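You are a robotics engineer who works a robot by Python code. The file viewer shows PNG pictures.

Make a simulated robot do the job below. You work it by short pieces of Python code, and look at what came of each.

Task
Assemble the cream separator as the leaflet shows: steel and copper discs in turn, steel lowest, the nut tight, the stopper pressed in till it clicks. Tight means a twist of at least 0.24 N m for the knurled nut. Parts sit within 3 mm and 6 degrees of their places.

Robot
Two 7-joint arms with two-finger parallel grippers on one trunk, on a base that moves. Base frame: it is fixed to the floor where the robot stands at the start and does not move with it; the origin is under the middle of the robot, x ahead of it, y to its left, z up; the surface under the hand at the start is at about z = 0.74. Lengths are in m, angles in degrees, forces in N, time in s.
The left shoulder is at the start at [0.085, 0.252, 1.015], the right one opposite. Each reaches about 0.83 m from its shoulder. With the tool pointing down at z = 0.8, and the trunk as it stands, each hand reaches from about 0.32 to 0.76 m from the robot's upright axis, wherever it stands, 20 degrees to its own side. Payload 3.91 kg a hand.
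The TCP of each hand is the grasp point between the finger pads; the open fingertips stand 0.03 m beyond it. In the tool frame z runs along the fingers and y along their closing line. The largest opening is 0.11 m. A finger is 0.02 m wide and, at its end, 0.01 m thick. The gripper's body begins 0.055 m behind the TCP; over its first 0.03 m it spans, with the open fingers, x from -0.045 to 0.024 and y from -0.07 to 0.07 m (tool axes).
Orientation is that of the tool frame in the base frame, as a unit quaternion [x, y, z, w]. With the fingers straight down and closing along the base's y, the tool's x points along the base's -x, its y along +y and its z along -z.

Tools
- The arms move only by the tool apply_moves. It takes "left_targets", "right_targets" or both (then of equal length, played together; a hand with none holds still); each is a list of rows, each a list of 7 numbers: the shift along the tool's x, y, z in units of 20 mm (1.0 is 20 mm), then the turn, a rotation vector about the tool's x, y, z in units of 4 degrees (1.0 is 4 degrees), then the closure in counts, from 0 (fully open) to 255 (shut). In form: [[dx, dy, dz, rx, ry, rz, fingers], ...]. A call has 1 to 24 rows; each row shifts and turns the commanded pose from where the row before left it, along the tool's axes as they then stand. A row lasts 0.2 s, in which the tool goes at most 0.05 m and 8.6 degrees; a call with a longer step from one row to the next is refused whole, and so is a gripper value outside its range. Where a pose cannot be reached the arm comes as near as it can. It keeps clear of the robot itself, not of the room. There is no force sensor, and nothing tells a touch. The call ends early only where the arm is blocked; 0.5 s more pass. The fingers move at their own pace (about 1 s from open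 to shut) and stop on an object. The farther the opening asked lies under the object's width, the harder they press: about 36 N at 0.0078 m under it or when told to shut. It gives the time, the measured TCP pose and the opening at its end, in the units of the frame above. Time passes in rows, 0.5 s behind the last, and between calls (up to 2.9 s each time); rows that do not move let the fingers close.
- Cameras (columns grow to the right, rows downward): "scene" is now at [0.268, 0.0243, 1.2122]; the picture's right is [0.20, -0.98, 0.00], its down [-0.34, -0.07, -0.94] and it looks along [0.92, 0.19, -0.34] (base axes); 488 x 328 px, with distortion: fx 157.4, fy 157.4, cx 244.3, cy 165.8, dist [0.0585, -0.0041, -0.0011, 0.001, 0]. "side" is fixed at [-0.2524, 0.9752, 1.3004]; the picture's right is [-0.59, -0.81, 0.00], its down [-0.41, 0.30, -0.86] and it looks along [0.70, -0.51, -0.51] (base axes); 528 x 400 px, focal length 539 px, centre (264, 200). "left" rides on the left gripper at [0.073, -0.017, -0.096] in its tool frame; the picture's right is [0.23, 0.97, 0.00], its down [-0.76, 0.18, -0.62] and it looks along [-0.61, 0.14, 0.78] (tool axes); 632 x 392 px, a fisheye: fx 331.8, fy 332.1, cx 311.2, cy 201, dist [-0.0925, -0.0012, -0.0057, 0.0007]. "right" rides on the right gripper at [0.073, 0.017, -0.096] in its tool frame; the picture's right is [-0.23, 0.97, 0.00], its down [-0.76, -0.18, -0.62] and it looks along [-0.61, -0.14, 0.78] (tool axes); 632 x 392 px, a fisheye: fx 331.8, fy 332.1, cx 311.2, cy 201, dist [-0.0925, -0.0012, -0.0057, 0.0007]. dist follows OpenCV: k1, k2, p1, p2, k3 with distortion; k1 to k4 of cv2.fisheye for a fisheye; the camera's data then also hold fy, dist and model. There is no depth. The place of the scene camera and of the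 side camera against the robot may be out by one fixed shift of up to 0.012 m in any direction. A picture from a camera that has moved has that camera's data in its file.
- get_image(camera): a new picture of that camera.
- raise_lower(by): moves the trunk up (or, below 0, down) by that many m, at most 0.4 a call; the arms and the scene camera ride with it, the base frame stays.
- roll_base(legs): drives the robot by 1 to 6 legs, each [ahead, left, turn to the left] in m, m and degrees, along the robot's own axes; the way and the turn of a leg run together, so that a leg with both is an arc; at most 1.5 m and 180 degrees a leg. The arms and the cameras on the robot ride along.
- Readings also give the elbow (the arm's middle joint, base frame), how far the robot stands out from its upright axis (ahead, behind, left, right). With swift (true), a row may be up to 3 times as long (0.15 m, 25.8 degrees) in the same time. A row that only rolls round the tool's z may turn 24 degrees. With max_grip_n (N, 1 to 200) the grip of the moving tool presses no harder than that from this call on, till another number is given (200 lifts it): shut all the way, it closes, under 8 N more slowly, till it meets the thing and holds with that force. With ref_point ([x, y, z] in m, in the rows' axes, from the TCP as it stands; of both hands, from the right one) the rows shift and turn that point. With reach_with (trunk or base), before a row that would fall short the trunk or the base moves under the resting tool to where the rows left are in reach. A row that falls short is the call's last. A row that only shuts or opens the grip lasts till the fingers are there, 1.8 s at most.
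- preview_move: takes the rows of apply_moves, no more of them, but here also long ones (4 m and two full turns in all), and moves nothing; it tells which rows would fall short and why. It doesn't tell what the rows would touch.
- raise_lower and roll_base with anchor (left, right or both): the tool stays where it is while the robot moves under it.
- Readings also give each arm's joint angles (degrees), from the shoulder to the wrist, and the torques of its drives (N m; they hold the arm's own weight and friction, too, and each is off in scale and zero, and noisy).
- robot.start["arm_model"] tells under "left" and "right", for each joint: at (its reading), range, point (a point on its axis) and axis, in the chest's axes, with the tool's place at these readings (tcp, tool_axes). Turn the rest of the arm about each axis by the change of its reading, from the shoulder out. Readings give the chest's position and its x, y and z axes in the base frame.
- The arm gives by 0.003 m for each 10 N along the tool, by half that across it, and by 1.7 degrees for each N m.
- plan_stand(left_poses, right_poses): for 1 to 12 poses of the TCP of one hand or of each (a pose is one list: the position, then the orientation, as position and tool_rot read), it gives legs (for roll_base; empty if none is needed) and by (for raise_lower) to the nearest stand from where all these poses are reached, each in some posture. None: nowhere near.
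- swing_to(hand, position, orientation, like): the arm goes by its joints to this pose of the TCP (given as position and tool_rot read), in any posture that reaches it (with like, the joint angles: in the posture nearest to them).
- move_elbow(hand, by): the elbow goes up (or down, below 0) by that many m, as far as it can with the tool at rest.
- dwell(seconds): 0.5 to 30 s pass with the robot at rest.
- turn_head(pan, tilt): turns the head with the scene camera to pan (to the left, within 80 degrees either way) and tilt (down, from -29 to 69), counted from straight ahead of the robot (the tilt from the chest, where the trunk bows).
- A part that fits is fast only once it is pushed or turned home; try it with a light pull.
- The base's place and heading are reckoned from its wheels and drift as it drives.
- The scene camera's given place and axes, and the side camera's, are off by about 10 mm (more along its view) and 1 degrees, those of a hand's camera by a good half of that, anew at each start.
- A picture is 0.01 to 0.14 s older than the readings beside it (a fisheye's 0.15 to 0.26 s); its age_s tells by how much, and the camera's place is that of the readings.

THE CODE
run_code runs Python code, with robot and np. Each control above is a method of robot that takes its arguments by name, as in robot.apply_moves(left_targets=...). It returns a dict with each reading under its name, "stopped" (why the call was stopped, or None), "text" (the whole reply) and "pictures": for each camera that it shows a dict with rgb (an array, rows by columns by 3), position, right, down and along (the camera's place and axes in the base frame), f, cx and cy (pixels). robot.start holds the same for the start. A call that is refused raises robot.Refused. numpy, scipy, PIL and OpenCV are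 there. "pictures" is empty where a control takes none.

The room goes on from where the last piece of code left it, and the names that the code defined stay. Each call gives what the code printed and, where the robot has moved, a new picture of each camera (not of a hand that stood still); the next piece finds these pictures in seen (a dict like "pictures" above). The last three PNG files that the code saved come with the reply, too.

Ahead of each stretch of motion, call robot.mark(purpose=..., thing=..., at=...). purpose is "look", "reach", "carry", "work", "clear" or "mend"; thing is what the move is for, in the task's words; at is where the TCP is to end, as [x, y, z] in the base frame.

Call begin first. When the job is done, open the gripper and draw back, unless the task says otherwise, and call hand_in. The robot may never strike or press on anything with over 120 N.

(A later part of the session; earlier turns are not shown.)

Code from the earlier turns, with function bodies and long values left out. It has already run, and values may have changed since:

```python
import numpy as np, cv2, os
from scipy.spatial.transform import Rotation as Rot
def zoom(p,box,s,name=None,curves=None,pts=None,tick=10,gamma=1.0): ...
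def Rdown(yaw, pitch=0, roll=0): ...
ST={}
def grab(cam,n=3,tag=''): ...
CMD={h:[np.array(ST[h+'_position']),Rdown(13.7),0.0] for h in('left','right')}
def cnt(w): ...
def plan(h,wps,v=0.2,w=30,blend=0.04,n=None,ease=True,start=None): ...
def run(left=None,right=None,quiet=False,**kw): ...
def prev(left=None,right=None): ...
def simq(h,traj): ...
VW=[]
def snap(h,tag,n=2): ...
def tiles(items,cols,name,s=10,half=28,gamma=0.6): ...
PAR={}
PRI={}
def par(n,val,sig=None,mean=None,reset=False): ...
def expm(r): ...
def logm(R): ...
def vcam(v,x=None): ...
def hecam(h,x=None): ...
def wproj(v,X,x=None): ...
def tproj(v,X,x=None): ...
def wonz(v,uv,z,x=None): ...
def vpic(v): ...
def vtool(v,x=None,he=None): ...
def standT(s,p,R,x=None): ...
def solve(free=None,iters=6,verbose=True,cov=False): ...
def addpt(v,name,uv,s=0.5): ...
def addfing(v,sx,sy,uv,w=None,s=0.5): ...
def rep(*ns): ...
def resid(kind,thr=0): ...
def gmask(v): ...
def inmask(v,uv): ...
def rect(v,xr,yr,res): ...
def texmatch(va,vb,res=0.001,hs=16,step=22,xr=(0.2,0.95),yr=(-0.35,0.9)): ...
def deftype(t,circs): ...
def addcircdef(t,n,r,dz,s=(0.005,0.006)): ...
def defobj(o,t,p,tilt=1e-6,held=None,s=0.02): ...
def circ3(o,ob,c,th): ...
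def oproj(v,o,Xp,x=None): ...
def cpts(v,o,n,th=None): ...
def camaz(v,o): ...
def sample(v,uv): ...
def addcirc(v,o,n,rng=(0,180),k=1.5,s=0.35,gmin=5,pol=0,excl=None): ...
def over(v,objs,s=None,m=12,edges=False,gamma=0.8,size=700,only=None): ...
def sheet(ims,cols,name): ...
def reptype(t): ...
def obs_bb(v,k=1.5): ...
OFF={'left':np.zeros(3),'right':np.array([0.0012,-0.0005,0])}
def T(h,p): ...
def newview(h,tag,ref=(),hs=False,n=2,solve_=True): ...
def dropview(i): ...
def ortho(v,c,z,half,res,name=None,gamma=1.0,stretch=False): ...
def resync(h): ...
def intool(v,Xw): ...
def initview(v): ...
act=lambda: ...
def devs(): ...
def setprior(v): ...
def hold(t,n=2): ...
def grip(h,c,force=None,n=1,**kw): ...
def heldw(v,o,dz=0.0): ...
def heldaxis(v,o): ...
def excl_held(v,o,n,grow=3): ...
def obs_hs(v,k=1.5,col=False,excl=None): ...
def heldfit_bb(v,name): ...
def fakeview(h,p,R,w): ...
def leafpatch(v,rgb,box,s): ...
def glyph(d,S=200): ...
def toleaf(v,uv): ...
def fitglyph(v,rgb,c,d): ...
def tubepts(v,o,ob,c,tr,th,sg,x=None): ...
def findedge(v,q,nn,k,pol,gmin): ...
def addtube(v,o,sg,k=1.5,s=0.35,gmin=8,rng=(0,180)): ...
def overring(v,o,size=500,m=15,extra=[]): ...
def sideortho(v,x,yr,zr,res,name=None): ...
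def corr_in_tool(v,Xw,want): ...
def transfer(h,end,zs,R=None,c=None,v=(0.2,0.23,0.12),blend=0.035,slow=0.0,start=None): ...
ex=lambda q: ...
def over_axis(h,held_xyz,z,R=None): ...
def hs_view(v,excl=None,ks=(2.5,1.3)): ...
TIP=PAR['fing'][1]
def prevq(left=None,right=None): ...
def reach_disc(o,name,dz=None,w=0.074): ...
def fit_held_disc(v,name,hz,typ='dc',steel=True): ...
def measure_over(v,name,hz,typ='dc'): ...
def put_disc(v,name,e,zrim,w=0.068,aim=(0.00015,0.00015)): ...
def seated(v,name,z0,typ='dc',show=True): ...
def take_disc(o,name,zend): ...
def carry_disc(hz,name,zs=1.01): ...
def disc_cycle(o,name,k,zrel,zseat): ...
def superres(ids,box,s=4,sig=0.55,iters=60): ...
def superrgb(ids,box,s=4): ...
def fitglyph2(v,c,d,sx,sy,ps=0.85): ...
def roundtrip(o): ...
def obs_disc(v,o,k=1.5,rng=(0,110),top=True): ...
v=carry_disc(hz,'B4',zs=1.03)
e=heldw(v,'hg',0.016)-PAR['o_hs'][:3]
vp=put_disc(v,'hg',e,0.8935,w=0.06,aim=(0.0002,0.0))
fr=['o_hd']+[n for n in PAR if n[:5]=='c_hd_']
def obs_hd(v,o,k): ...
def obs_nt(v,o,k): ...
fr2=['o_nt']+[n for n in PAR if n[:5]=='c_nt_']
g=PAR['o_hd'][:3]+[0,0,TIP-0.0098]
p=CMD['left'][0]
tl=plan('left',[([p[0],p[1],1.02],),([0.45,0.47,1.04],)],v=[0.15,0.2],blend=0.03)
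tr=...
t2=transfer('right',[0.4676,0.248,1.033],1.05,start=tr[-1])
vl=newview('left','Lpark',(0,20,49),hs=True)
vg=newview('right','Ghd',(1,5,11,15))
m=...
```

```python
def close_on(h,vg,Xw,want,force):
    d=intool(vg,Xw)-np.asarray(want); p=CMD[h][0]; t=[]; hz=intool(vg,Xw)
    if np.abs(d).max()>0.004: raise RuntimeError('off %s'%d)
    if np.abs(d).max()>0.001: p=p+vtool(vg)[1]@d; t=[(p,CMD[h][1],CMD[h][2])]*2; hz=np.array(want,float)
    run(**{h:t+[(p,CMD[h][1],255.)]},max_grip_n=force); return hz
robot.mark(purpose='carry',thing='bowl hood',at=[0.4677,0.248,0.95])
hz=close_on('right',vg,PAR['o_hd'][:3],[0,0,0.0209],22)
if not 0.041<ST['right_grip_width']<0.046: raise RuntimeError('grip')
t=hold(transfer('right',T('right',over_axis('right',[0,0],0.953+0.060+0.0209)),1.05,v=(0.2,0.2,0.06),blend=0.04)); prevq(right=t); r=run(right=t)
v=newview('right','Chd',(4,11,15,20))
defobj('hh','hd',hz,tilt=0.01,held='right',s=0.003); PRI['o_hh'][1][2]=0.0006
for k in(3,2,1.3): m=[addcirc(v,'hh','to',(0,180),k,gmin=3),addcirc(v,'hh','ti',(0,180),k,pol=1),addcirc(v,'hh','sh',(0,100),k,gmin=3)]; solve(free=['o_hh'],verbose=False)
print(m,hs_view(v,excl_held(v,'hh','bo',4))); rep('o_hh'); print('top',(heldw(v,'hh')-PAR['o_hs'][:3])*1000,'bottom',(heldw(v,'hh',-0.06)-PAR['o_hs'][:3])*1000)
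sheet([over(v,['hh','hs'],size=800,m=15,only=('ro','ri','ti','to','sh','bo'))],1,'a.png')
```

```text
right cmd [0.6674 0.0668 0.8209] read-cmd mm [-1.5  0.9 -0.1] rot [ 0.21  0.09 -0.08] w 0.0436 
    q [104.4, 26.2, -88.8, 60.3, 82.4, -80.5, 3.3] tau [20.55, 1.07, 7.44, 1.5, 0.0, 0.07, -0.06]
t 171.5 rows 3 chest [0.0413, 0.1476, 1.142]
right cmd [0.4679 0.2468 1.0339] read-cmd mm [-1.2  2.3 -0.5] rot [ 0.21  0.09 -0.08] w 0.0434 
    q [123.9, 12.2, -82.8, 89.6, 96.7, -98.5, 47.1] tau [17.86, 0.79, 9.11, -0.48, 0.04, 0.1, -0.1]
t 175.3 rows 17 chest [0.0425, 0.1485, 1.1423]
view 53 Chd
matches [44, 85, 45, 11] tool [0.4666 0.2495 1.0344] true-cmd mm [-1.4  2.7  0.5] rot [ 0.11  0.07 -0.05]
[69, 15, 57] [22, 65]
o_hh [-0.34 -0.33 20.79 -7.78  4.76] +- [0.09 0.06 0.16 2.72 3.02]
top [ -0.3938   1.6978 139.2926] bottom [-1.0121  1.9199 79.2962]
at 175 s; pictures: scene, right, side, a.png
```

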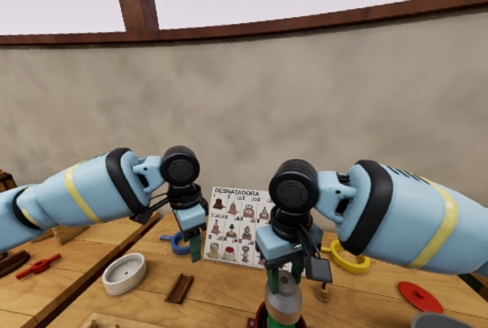

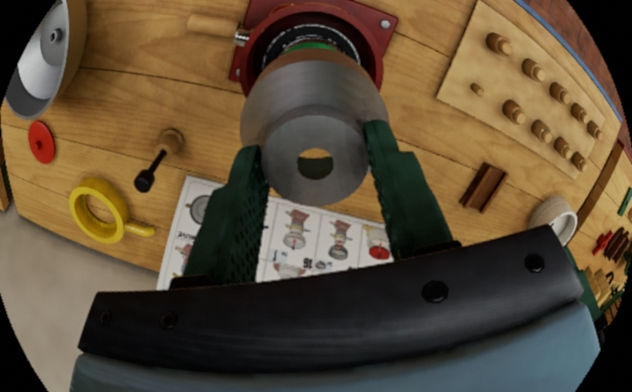

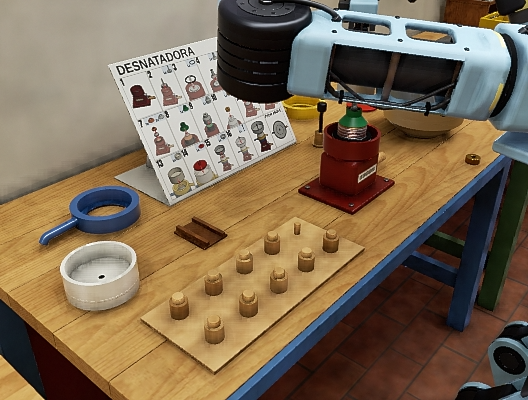

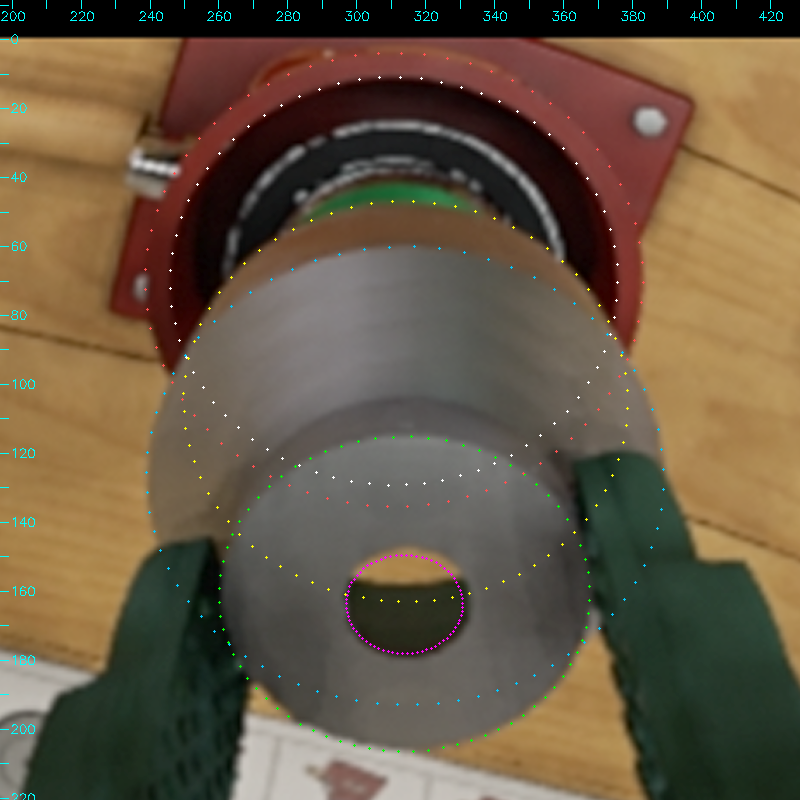

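```python
z0=heldw(v,'hh')[2]; p=CMD['right'][0]+[0.0006,-0.0016,0]; at=lambda z:p+[0,0,z-z0]
r=run(right=plan('right',[(at(z0-0.012),),(at(0.955),),(at(0.942),)],v=[0.06,0.07,0.035],blend=0.001))
if ST['right_position'][2]-CMD['right'][0][2]<0.003 and not r['stopped']:
    r=run(right=hold(plan('right',[(at(0.927),)],v=0.025)))
v=newview('right','Phd',(11,12,53))
print(hs_view(v,excl_held(v,'hh','sh',4)),'true-cmd',(vtool(v)[0]-v['cmd'])*1000,'top',(heldw(v,'hh')-PAR['o_hs'][:3])*1000,heldw(v,'hh'),'bottom over flange',(heldw(v,'hh',PAR['zt'][0]-PAR['o_hd'][2])-PAR['o_bbs'][:3])*1000)
vl2=dict(vl); vl2['rgb']=grab('left',2)['rgb']; vl2.pop('f32',None); defobj('hds','hd',heldw(v,'hh'),s=0.002)
sheet([over(v,['hh','hs'],size=750,m=15,only=('ro','ri','ti','to','sh','bo')),over(vl2,['hds','bbs'],size=750,m=15)],2,'a.png')
```

```text
right cmd [0.4685 0.2452 0.9622] read-cmd mm [-0.6  0.2 -0.4] rot [ 0.21  0.09 -0.08] w 0.0434 
    q [117.3, 13.4, -87.3, 92.0, 90.5, -92.7, 47.4] tau [18.22, 0.51, 9.94, 0.14, -0.03, 0.16, -0.12]
t 177.4 rows 8 chest [0.0412, 0.1479, 1.1427]
right cmd [0.4685 0.2452 0.9472] read-cmd mm [-1.2  2.4  4.3] rot [ 0.    0.   -0.08] w 0.0434 
    q [116.2, 13.4, -87.8, 92.2, 89.3, -91.9, 47.5] tau [15.78, 0.39, 6.53, 0.41, 0.09, 0.19, -0.11]
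t 178.6 rows 6 chest [0.0407, 0.1476, 1.1428]
view 54 Phd
matches [73, 70, 105] tool [0.4675 0.2464 0.9511] true-cmd mm [-1.1  1.2  3.8] rot [ 0.16  0.01 -0.07]
[29, 74] true-cmd [-1.0353  1.2112  3.7652] top [ 0.5361 -1.5235 55.8632] [0.468  0.2465 0.9302] bottom over flange [ 0.0327 -1.252   3.0303]
at 179 s; pictures: scene, right, side, a.png
```

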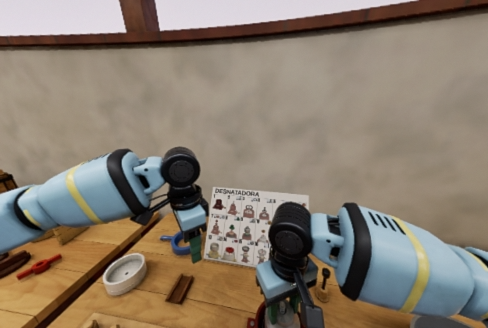

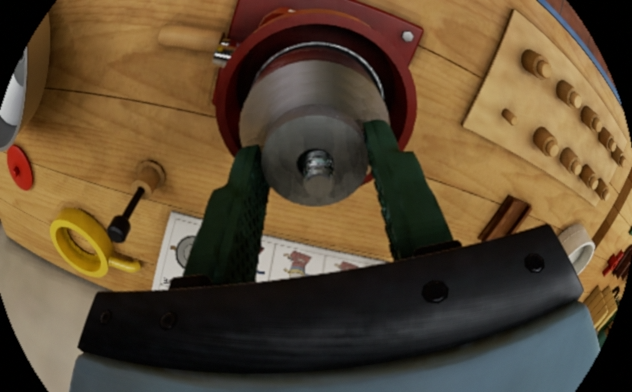

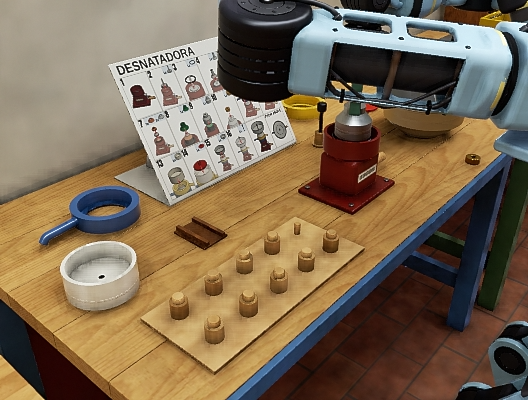

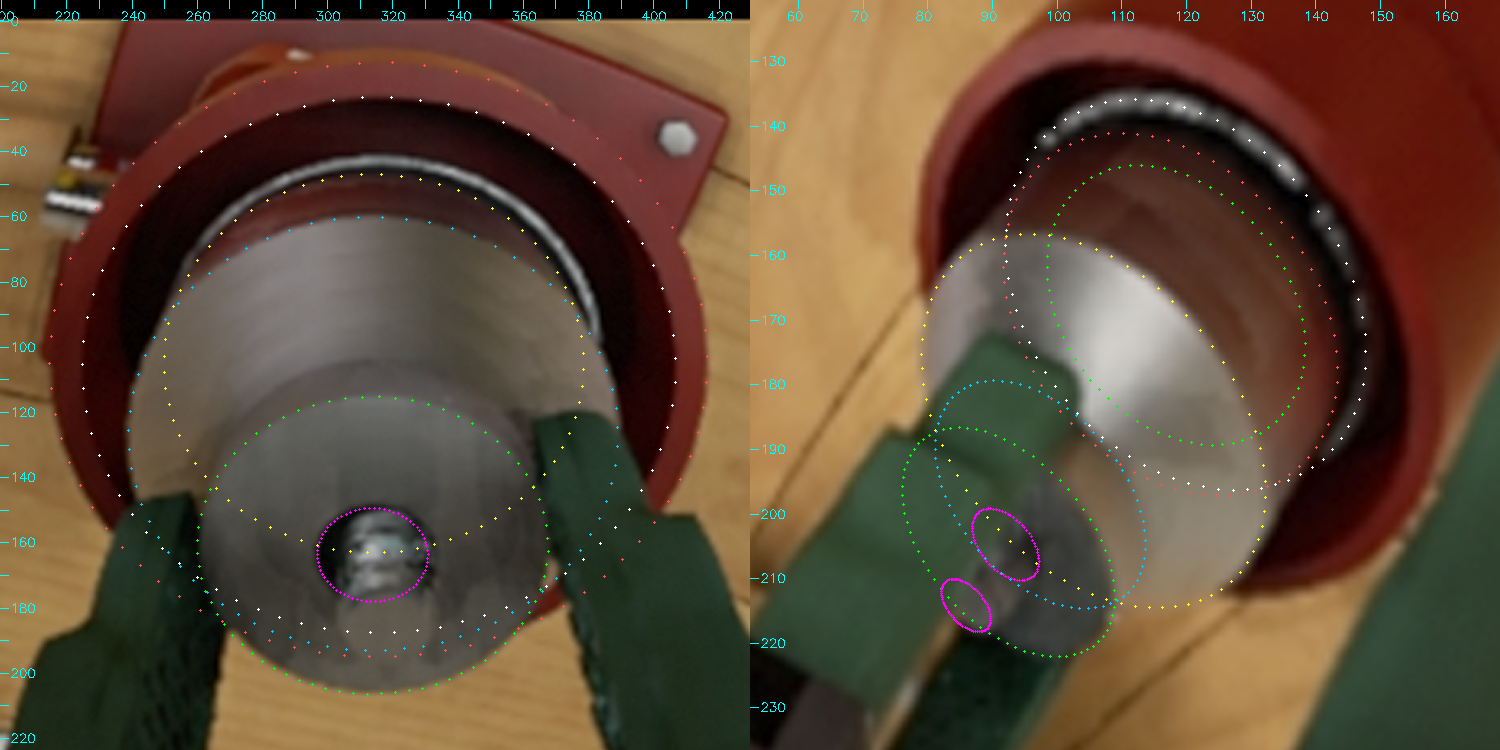

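```python
p=CMD['right'][0].copy(); R=CMD['right'][1]; p1=p+[-0.0003,0.0013,0.0036]
t=[(p+[0,0,0.0036],R,255.),(p1,R,255.),(p1,R,255.),(p1,R,cnt(0.062))]
r=run(right=hold(t,1))
v=newview('right','Phd2',(11,53,54))
defobj('hds','hd',np.r_[PAR['o_hs'][:2],0.9302],s=0.002,tilt=0.01)
print(hs_view(v,excl_held(v,'hds','sh',4)))
vl2=dict(vl); vl2['rgb']=grab('left',2)['rgb']; vl2.pop('f32',None)
for k in(3,2,1.3): m=[addcirc(v,'hds','to',(0,180),k,gmin=3),addcirc(v,'hds','sh',(0,100),k,gmin=3),addcirc(vl2,'hds','sh',(0,100),k,gmin=3)]; solve(free=['o_hds'],verbose=False)
print(m,(PAR['o_hds']-PAR['o_hs'])*1000)
sheet([over(v,['hds','bbs'],size=750,m=15,only=('ro','ti','to','sh','bo','top')),over(vl2,['hds','bbs'],size=750,m=15,only=('ro','ti','to','sh','bo','top'))],2,'a.png')
```

```text
right cmd [0.4682 0.2465 0.9508] read-cmd mm [-1.6  0.4  0.3] rot [-0.19  0.17 -0.08] w 0.0621 
    q [116.2, 13.1, -87.8, 92.0, 89.3, -92.1, 47.6] tau [17.89, 0.68, 9.25, 0.36, 0.09, 0.08, -0.1]
t 179.9 rows 5 chest [0.0411, 0.1478, 1.1427]
view 55 Phd2
matches [70, 95, 117] tool [0.4668 0.248  0.9512] true-cmd mm [-1.5  1.5  0.4] rot [-0.05  0.05 -0.08]
[37, 67]
[101, 54, 30] [ 0.074  -1.1143 56.0587 -3.8009  2.8304]
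at 180 s; pictures: scene, right, side, a.png
```

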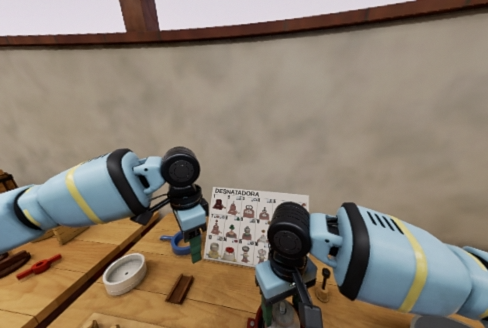

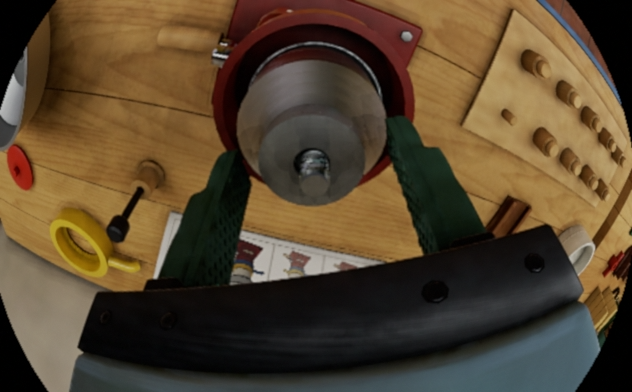

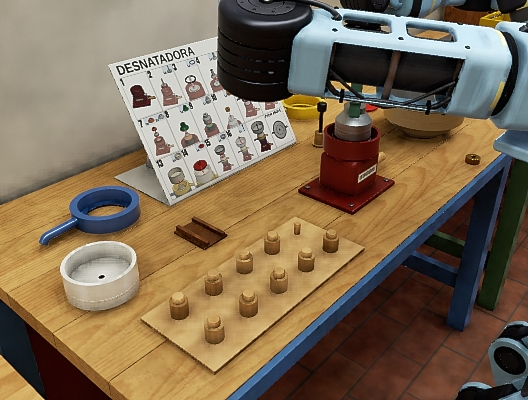

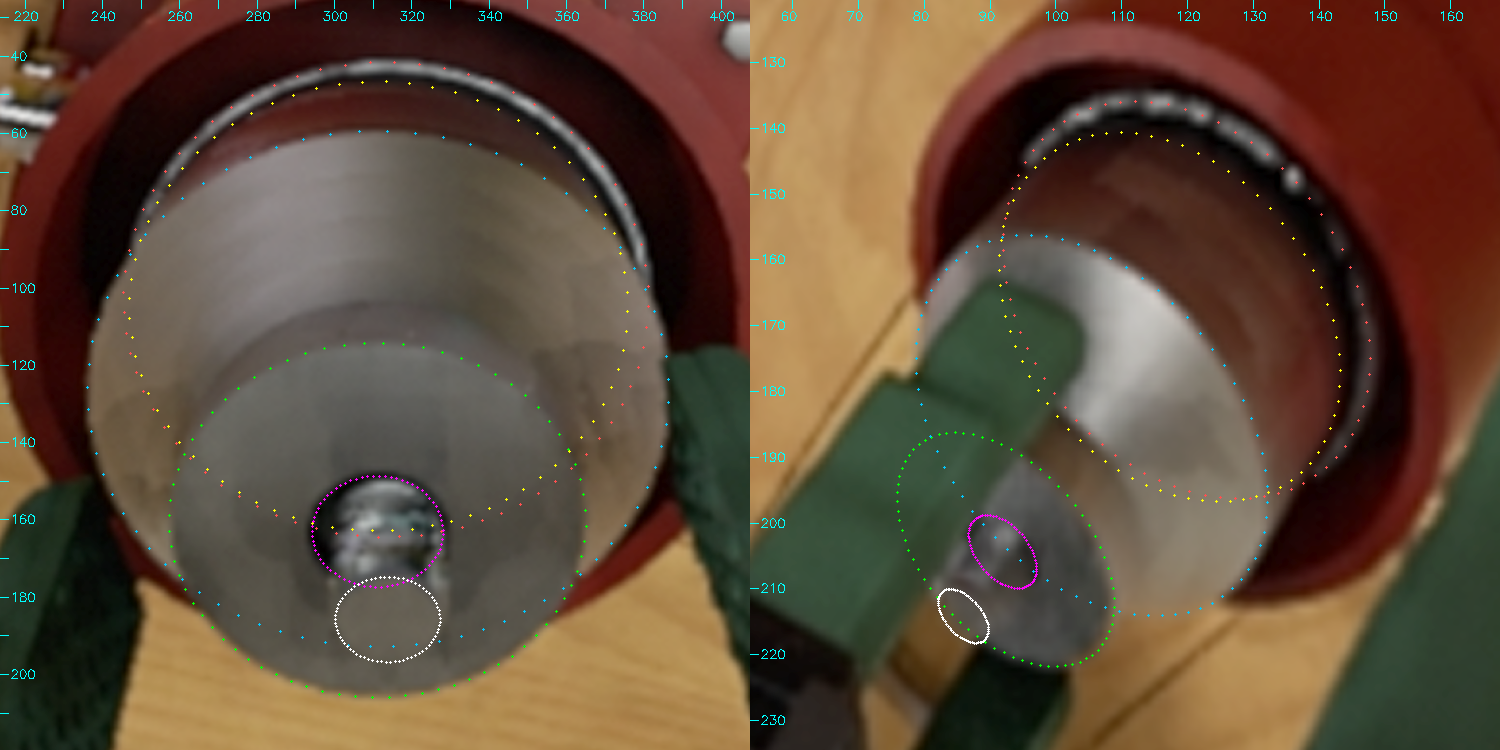

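```python
OFF['right']=np.array([-0.001,0.001,0.0003])
g=np.r_[PAR['o_nt'][:2],PAR['zt'][0]+0.0025+TIP]; p=CMD['right'][0]; print(g)
tr=hold(plan('right',[([p[0],p[1],1.0],),(T('right',[g[0],g[1],0.92]),Rdown(120)),(T('right',g+[0,0,0.035]),),(T('right',g),)],v=[0.15,0.22,0.16,0.06],w=38,blend=[0.02,0.04,0.005]))
prevq(right=tr)
t2=transfer('right',[0.4676,0.248,0.985],1.0,R=Rdown(200),start=tr[-1]); prev(right=tr+t2); print(simq('right',tr+t2)[[len(tr)-1,-1]])
t3=plan('right',[([0.4676,0.248,0.96],Rdown(y_)) for y_ in(200,120,40,-55)],start=t2[-1],w=100); prev(right=tr+t2+t3)
robot.mark(purpose='reach',thing='knurled nut',at=list(map(float,g)))
r=run(right=tr)
vg=newview('right','Gnt',(1,4,5,9))
for k in(4,2,1.3): m=obs_nt(vg,'nt',k); solve(free=['v%d'%vg['id']],verbose=False)
solve(free=['v%d'%vg['id']]+fr2,verbose=False); print(m,(vtool(vg)[0]-vg['cmd'])*1000,intool(vg,PAR['o_nt'][:3])*1000); rep(*fr2)
sheet([over(vg,['nt'],size=750,m=40)],1,'a.png')
```

```text
[ 0.3942 -0.0881  0.7724]
right 24 every row is in reach
[[  93.    72.  -100.   130.    62.   -71.   -43.     0.1]
 [ 118.    13.   -84.    91.    91.   -96.  -108.     0.1]]
right 24 every row is in reach
right cmd [ 0.3952 -0.0891  0.7721] read-cmd mm [-1.9  0.7  1.4] rot [-0.06 -0.1  -0.26] w 0.0621 
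    q [94.3, 71.7, -100.1, 130.7, 62.6, -71.4, -41.8] tau [8.83, 3.03, 6.4, 2.43, 0.0, 0.05, -0.04]
t 184.2 rows 21 chest [0.0418, 0.1487, 1.1399]
view 56 Gnt
matches [21, 14, 16, 4] tool [ 0.3939 -0.0878  0.7736] true-cmd mm [-1.3  1.3  1.5] rot [-0.02 -0.01 -0.16]
[22, 53, 15] [-1.341   1.2967  1.4465] [ 0.2841 -0.1863 21.3326]
o_nt [394.18 -87.93 752.18   0.    -0.  ] +- [0.06 0.09 0.12 0.   0.  ]
c_nt_to [15.93 -0.  ] +- [0.05 0.  ]
c_nt_ti [5.91 0.95] +- [0.05 0.12]
c_nt_bo [ 16.5 -14. ] +- [4.99 5.99]
at 184 s; pictures: scene, right, side, a.png
```

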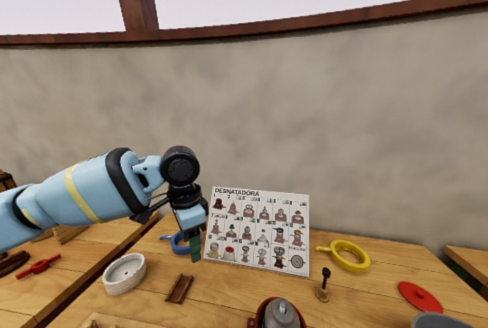

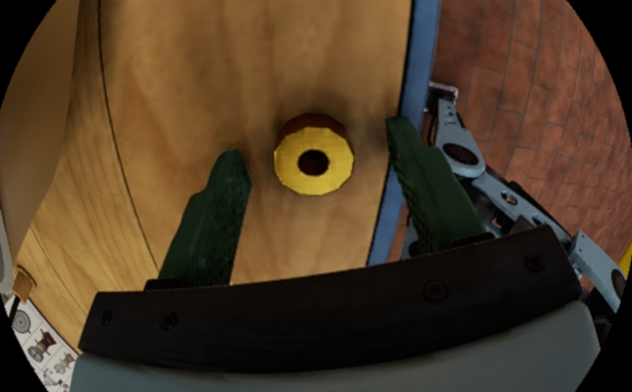

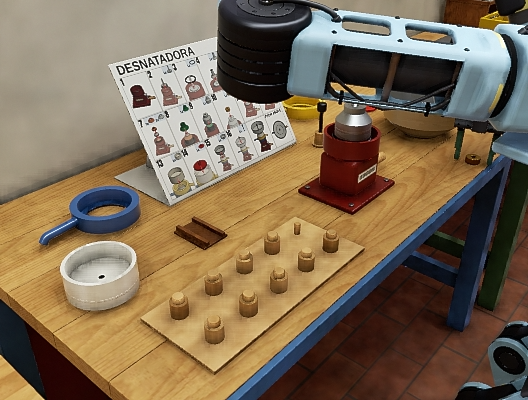

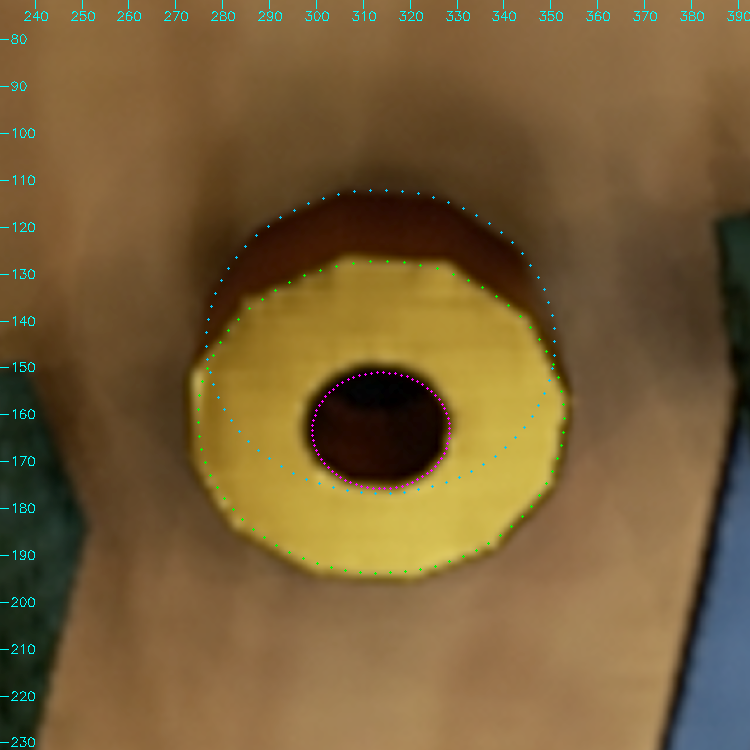

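```python
robot.mark(purpose='carry',thing='knurled nut',at=[0.4677,0.248,0.975])
hz=close_on('right',vg,PAR['o_nt'][:3],[0,0,0.0201],18)
if not 0.029<ST['right_grip_width']<0.035: raise RuntimeError('grip')
p=CMD['right'][0]; end=T('right',[*PAR['o_hs'][:2],0.984])
t=hold(plan('right',[([p[0],p[1],0.83],),([p[0]+0.01,p[1]+0.04,1.005],Rdown(145)),([end[0],end[1],1.005],Rdown(200)),(end,)],v=[0.18,0.22,0.22,0.06],w=38,blend=[0.03,0.06,0.02])); prevq(right=t); r=run(right=t)
v=newview('right','Cnt',(4,11,20,53))
deftype('nt',dict(to=(0.0163,0),ti=(0.0064,0.0)))
PRI['c_nt_ti'][1][1]=0.0002
defobj('nh','nt',hz,tilt=0.005,held='right',s=0.003); PRI['o_nh'][1][2]=0.0004
for k in(3,2,1.5): m=[addcirc(v,'nh','to',(0,180),k,pol=(-1,-1,0),gmin=4,s=0.6),addcirc(v,'nh','ti',(0,180),k,pol=(1,1,0))]; solve(free=['o_nh','c_nt_ti','c_nt_to'],verbose=False)
print(m,hs_view(v,excl_held(v,'hds','sh',4)),'true-cmd',(vtool(v)[0]-v['cmd'])*1000); rep('o_nh','c_nt_ti','c_nt_to'); print('top',(heldw(v,'nh')-PAR['o_hs'][:3])*1000,heldaxis(v,'nh'))
sheet([over(v,['nh','hs','hds'],size=800,m=15,only=('ro','ri','ti','to','sh'))],1,'a.png')
```

```text
right cmd [ 0.3955 -0.0892  0.7708] read-cmd mm [-2.9  0.9  2.1] rot [-0.   -0.    0.25] w 0.0332 
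    q [94.1, 71.6, -100.2, 130.6, 62.4, -71.3, -42.3] tau [9.88, 3.87, 5.97, 2.51, 0.06, 0.02, -0.12]
t 186.5 rows 3 chest [0.0419, 0.1486, 1.1399]
right cmd [0.4684 0.247  0.9837] read-cmd mm [-0.   1.4  1.3] rot [0.09 0.13 0.04] w 0.0335 
    q [118.5, 12.9, -85.3, 91.3, 91.7, -94.9, -107.8] tau [18.37, 0.18, 9.1, 0.07, 0.05, 0.03, -0.11]
t 190.2 rows 18 chest [0.0413, 0.1474, 1.1443]
view 57 Cnt
matches [51, 48, 65, 18] tool [0.4673 0.2473 0.9848] true-cmd mm [-1.1  0.3  1.1] rot [0.17 0.02 0.06]
[31, 16] [43, 84] true-cmd [-1.2112  0.8636  1.0082]
o_nh [ 0.36 -0.18 19.97 -0.26 -0.19] +- [0.27 0.09 0.37 4.89 4.85]
c_nt_ti [6.02 0.7 ] +- [0.04 0.08]
c_nt_to [15.93  0.  ] +- [0.04 0.  ]
top [ 0.0637  0.1938 90.3745] [ 0.0001 -0.0014  1.    ]
at 190 s; pictures: scene, right, side, a.png
```

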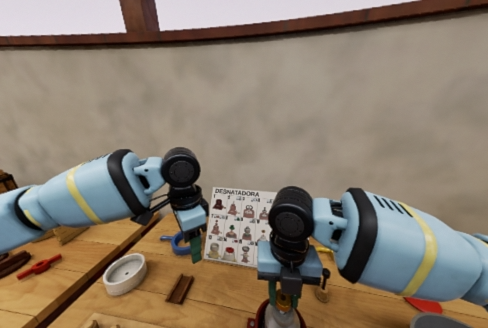

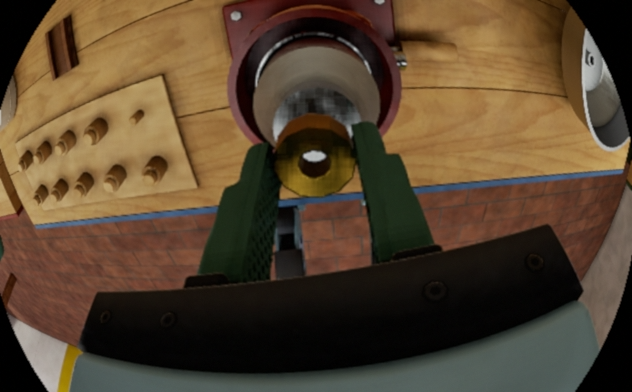

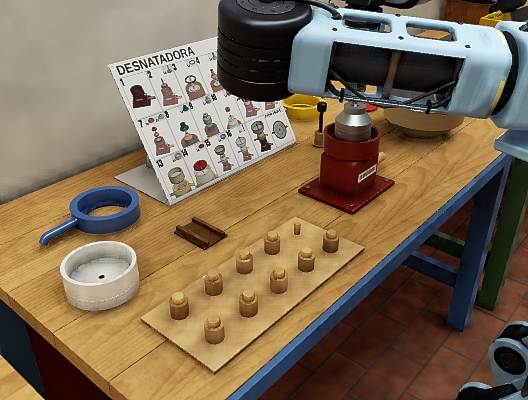

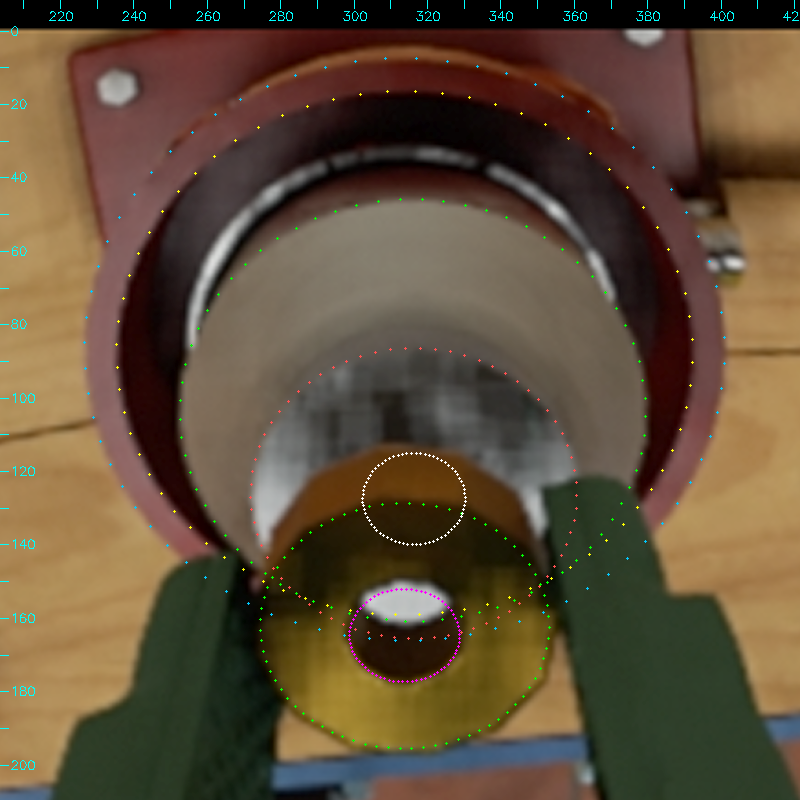

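```python
def nutstate(tag,ref=(11,53,57)):
    v=snap('right',tag); initview(v); fv=['v%d'%v['id']]
    for k in range(2): m=[texmatch(VW[a],v) for a in ref]; solve(free=fv,verbose=False)
    hs_view(v,excl_held(v,'hds','sh',4))
    for k in(1.5,): addcirc(v,'hds','sh',(0,100),k,gmin=3); solve(free=fv,verbose=False)
    p,R=vtool(v); print('true-cmd',np.round((p-v['cmd'])*1000,2),'rot',np.round(np.degrees(logm(R@CMD['right'][1].as_matrix().T)),2),'nut top - hs',np.round((heldw(v,'nh')-PAR['o_hs'][:3])*1000,2),'gap to hood',round((heldw(v,'nh')[2]-(PAR['o_nt'][2]+0.0005-PAR['zt'][0])-PAR['o_hds'][2])*1000,1))
    return v
robot.mark(purpose='work',thing='knurled nut',at=[0.4677,0.248,0.964])
r=run(right=hold(plan('right',[(CMD['right'][0]+[0,-0.0001,-0.0105],)],v=0.018)))
v=nutstate('N1'); sheet([over(v,['nh'],size=700,m=30)],1,'a.png')
```

```text
right cmd [0.4684 0.2469 0.9732] read-cmd mm [-0.7  0.8  0.7] rot [0.09 0.13 0.04] w 0.0335 
    q [117.5, 13.0, -85.9, 91.6, 90.7, -94.1, -107.7] tau [18.4, 0.35, 9.97, 0.25, 0.01, 0.12, -0.08]
t 191.5 rows 6 chest [0.0413, 0.1474, 1.1443]
view 58 N1
true-cmd [-0.89  1.25 -0.18] rot [0.04 0.03 0.01] nut top - hs [ 0.37  0.46 78.68] gap to hood 9.5
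at 192 s; pictures: scene, right, side, a.png
```

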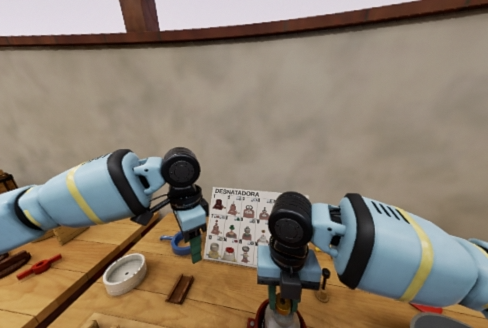

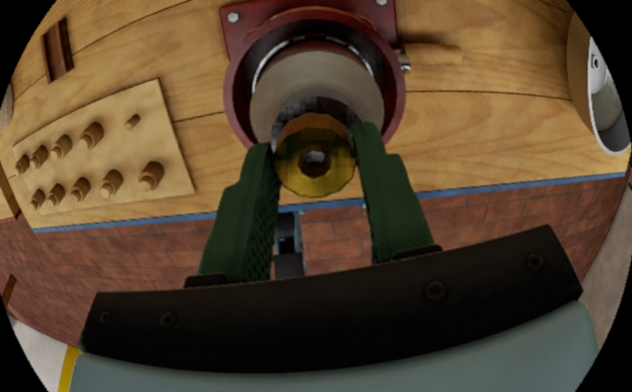

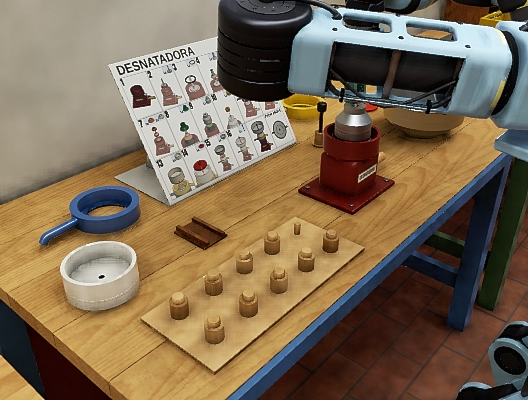

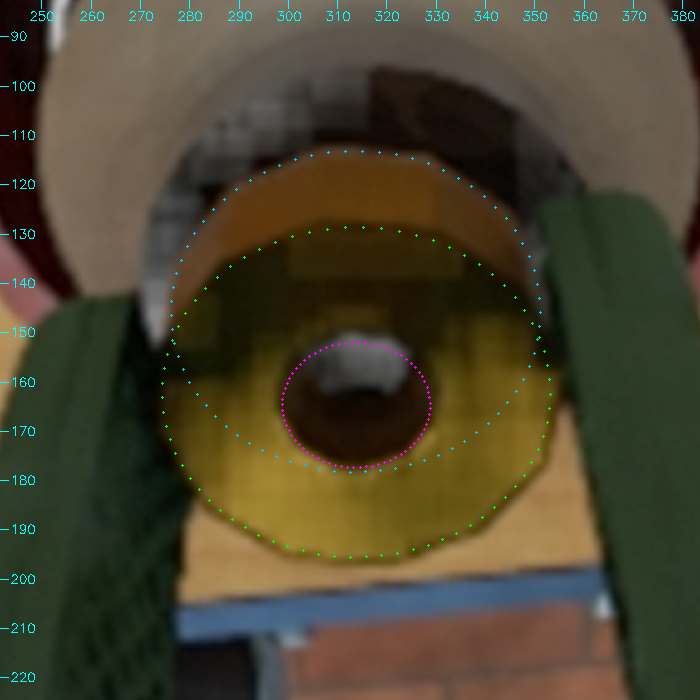

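```python
r=run(right=hold(plan('right',[(CMD['right'][0]+[-0.0003,-0.0003,-0.0075],)],v=0.015)))
v=nutstate('N2'); sheet([over(v,['nh'],size=600,m=30)],1,'a.png')
```

```text
right cmd [0.4681 0.2466 0.9657] read-cmd mm [-0.5  1.9  2.6] rot [0.11 0.02 0.04] w 0.0335 
    q [117.1, 13.0, -86.0, 91.7, 90.2, -93.9, -107.6] tau [16.02, 0.73, 6.69, -0.42, -0.16, 0.28, -0.12]
t 192.9 rows 6 chest [0.0408, 0.1472, 1.1444]
view 59 N2
true-cmd [-1.18  1.42  3.61] rot [ 0.03 -0.09  0.02] nut top - hs [-0.18  0.33 74.97] gap to hood 5.8
at 193 s; pictures: scene, right, side, a.png
```

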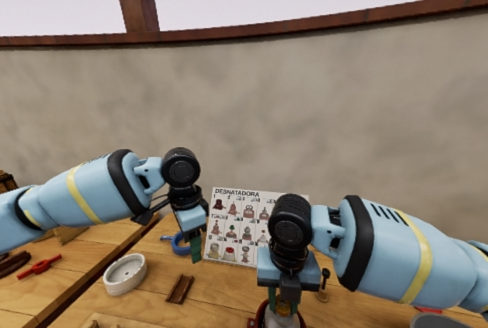

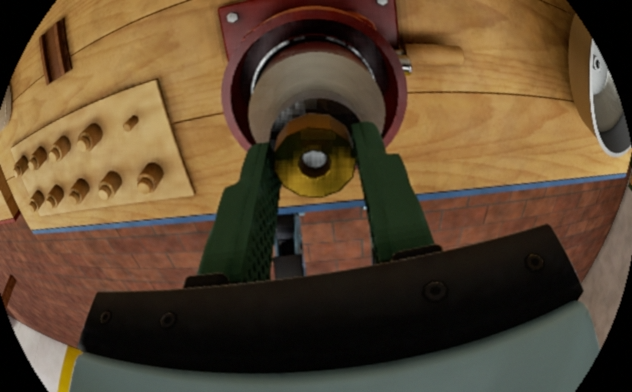

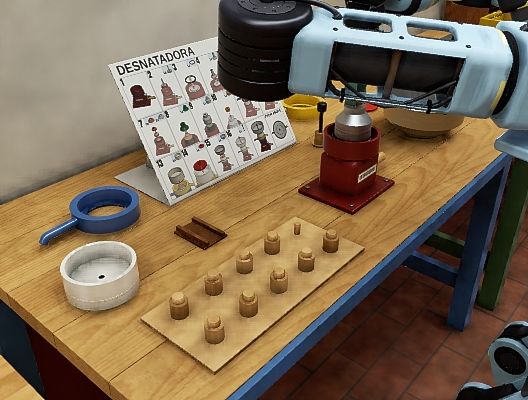

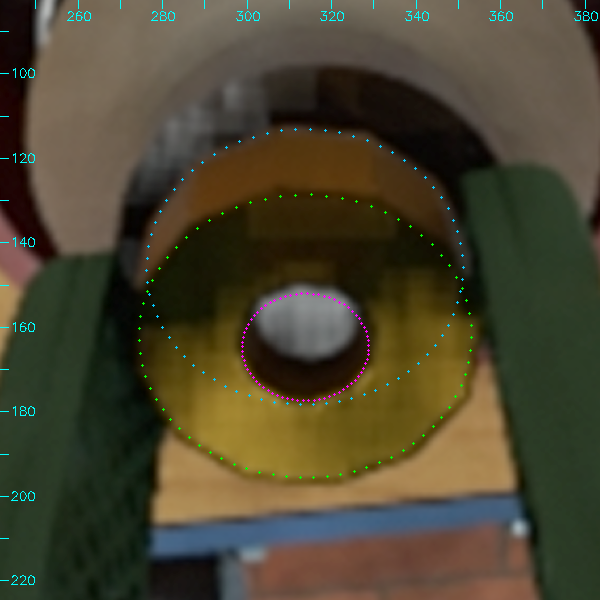

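```python
def turn(h,deg,dz=0.0,step=14.,last=None):
    p,R,c=CMD[h]; n=max(2,int(np.ceil(abs(deg)/step))+1); wt=np.ones(n); wt[0]=wt[-1]=0.5 if n>2 else 1; f=np.cumsum(wt)/wt.sum()
    return [(p+[0,0,dz*a],R*Rot.from_euler('z',deg*a,degrees=True),c) for a in f]   # tool z points down: + is clockwise from above
YAW=200
r=run(right=hold(turn('right',150))); YAW-=150
v=nutstate('N3',(11,53,55)); sheet([over(v,['nh'],size=600,m=30)],1,'a.png')
```

```text
right cmd [0.4681 0.2466 0.9657] read-cmd mm [-0.6  2.2  4. ] rot [-0.01 -0.26  0.05] w 0.0335 
    q [117.8, 13.0, -86.5, 91.8, 90.6, -93.6, 42.5] tau [15.0, 0.28, 6.69, 0.52, 0.5, 0.07, -0.02]
t 195.9 rows 14 chest [0.0419, 0.1466, 1.141]
view 60 N3
true-cmd [-0.34  2.24  3.06] rot [ 0.04 -0.2  -0.01] nut top - hs [ 0.34  0.46 74.42] gap to hood 5.2
at 196 s; pictures: scene, right, side, a.png
```

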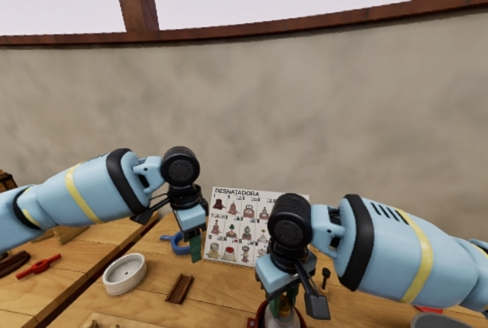

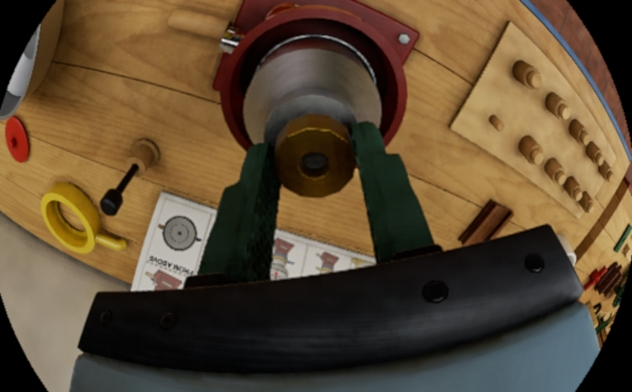

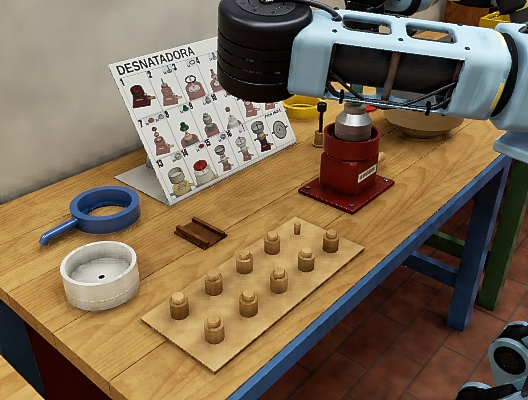

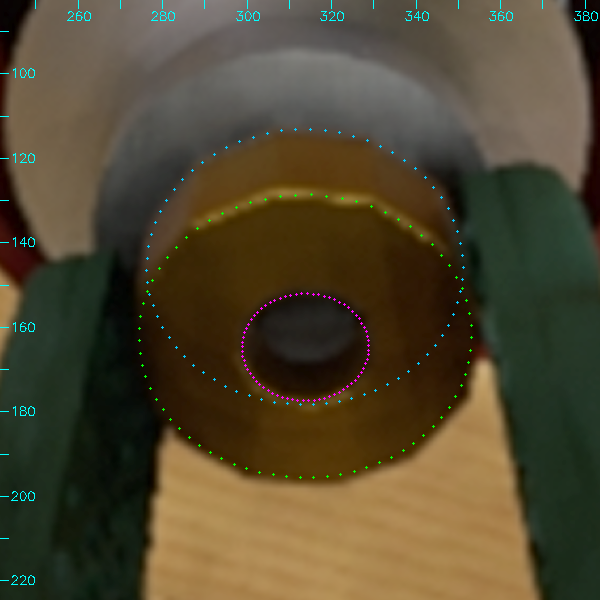

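```python
t=hold(turn('right',120)); prevq(right=t); r=run(right=t); YAW-=120
v=nutstate('N4',(20,53,49,60)); 
sheet([zoom(VW[i],(285,135,345,195),8,gamma=0.6) for i in(59,60,v['id'])],3,'a.png')
```

```text
right cmd [0.4681 0.2466 0.9657] read-cmd mm [0.3 1.  1.9] rot [ 0.16  0.03 -0.21] w 0.0335 
    q [118.2, 13.1, -87.9, 91.6, 91.4, -92.3, 162.4] tau [16.33, 0.16, 7.05, -0.07, -0.03, 0.17, -0.1]
t 198.7 rows 12 chest [0.0406, 0.1478, 1.1446]
view 61 N4
true-cmd [-0.31  0.96  2.09] rot [-0.04 -0.05 -0.09] nut top - hs [ 0.11 -0.18 73.46] gap to hood 4.2
at 199 s; pictures: scene, right, side, a.png
```

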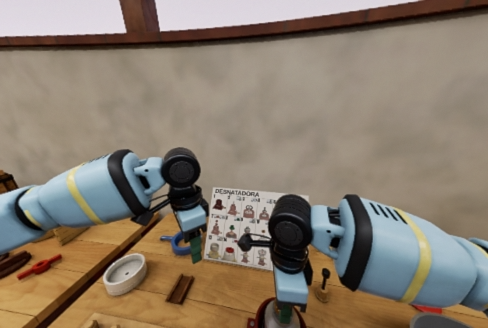

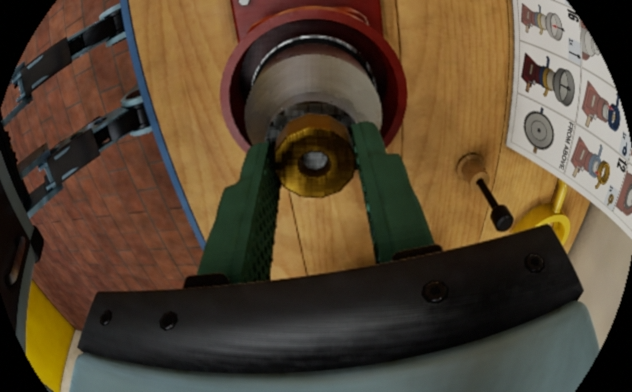

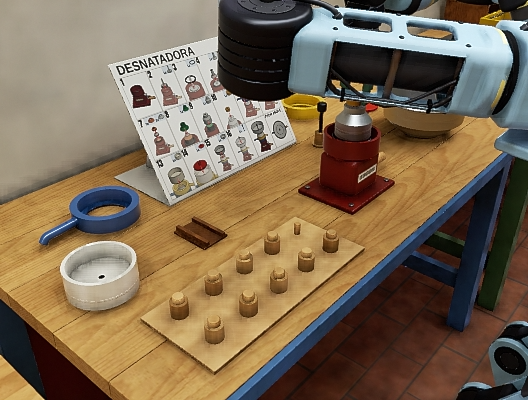

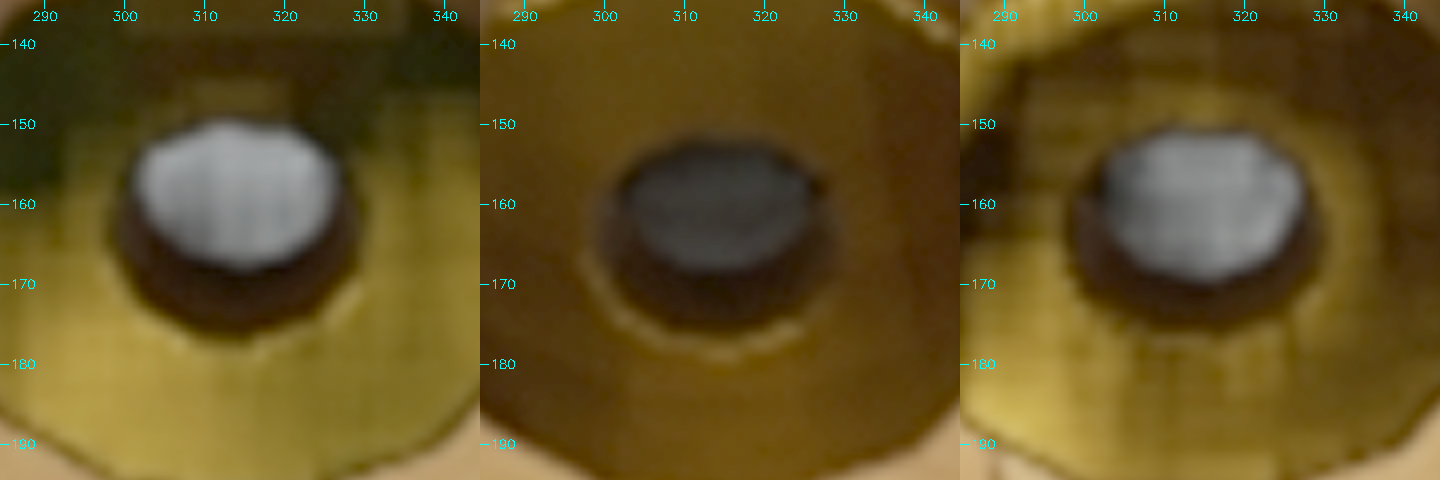

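```python
def seq(h,parts):
    save=[CMD[h][0].copy(),CMD[h][1],CMD[h][2]]; out=[]
    for f in parts:
        t=f(); out+=t; CMD[h]=list(t[-1])
    CMD[h]=save; return out
def setgrip(h,c,dp=(0,0,0)): return lambda:[(CMD[h][0]+np.asarray(dp),CMD[h][1],float(c))]
def stroke(back,fwd,relief,dz,step=20.):
    t=seq('right',[lambda:[(CMD['right'][0]+[0,0,relief],CMD['right'][1],255.)],setgrip('right',cnt(0.046)),lambda:turn('right',-back,step=22.),setgrip('right',cnt(0.046)),setgrip('right',255)])
    prevq(right=t); r=run(right=t,quiet=True); print('regrip',r['stopped'],ST['right_grip_width'],ST['right_joint angles'][-1])
    if r['stopped'] or not 0.031<ST['right_grip_width']<0.0355: raise RuntimeError('regrip')
    t=hold(turn('right',fwd,dz=dz,step=step)); prevq(right=t); return run(right=t)
r=stroke(300,300,0.0018,-0.0024)
v=nutstate('N5',(20,53,49,61))
sheet([zoom(VW[i],(265,110,365,210),6,gamma=0.6) for i in(61,v['id'])],2,'a.png')
```

```text
regrip None 0.0335 -137.6
right cmd [0.4681 0.2466 0.9651] read-cmd mm [0.1 1.9 1.6] rot [ 0.    0.   -0.46] w 0.0335 
    q [117.6, 13.1, -87.4, 91.7, 90.8, -92.7, 162.6] tau [15.79, 0.6, 7.16, -0.05, 0.14, 0.19, -0.04]
t 207.6 rows 18 chest [0.0399, 0.147, 1.1447]
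view 62 N5
true-cmd [-0.25  1.    1.23] rot [-0.06 -0.04  0.64] nut top - hs [ 0.16 -0.15 71.99] gap to hood 2.8
at 208 s; pictures: scene, side, a.png
```

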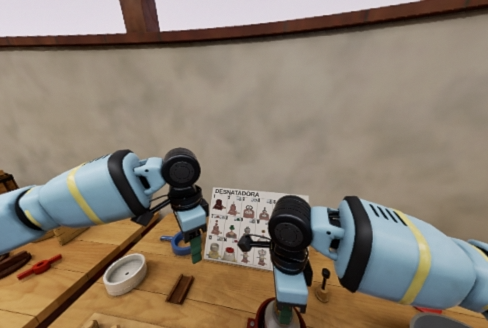

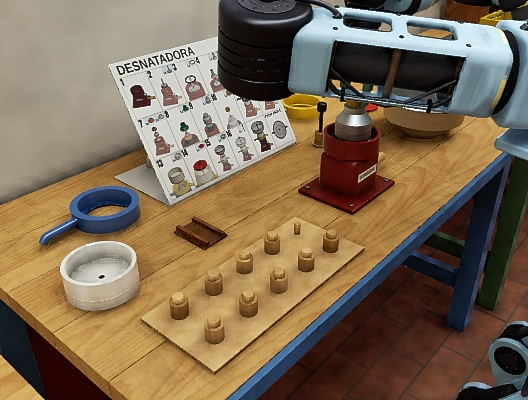

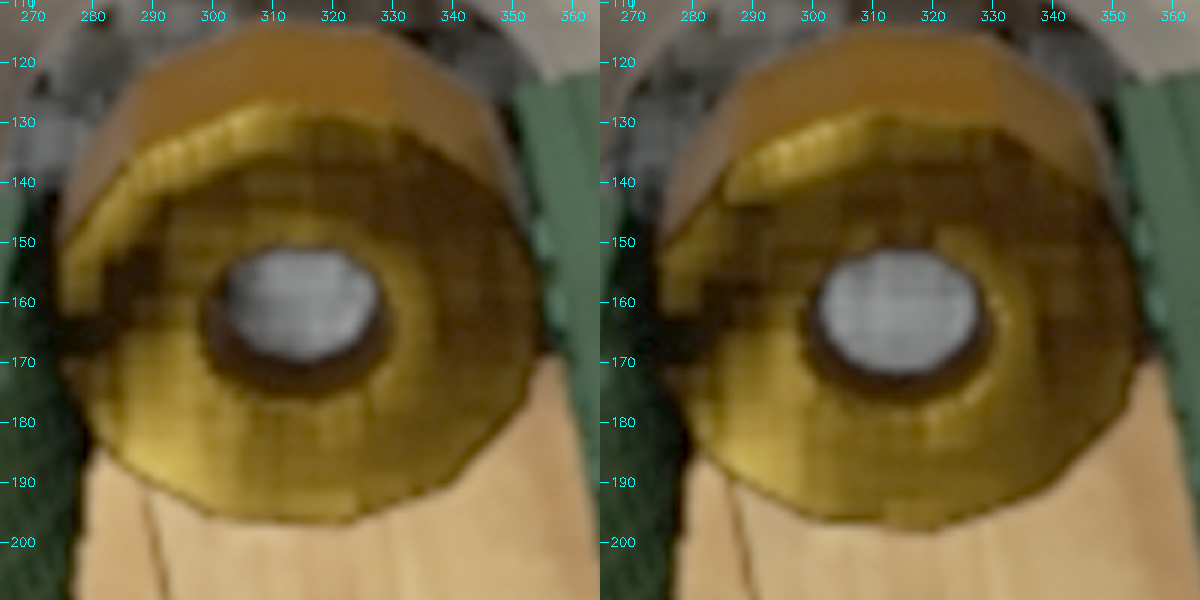

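```python
r=stroke(300,300,0.0009,-0.0018)
v=nutstate('N6',(20,53,49,61))
sheet([zoom(VW[i],(265,110,365,210),6,gamma=0.6) for i in(62,v['id'])],2,'a.png')
```

```text
regrip None 0.0335 -137.8
right cmd [0.4681 0.2466 0.9642] read-cmd mm [ 0.1  1.7 -0. ] rot [ 0.    0.   -0.21] w 0.0335 
    q [117.4, 13.1, -87.6, 91.7, 90.6, -92.6, 162.7] tau [17.21, 0.59, 7.7, 0.39, 0.04, 0.14, -0.05]
t 216.4 rows 18 chest [0.0404, 0.1464, 1.1461]
view 63 N6
true-cmd [-0.49  1.1   0.25] rot [-0.17 -0.1   0.83] nut top - hs [-0.06 -0.08 70.12] gap to hood 0.9
at 216 s; pictures: scene, side, a.png
```

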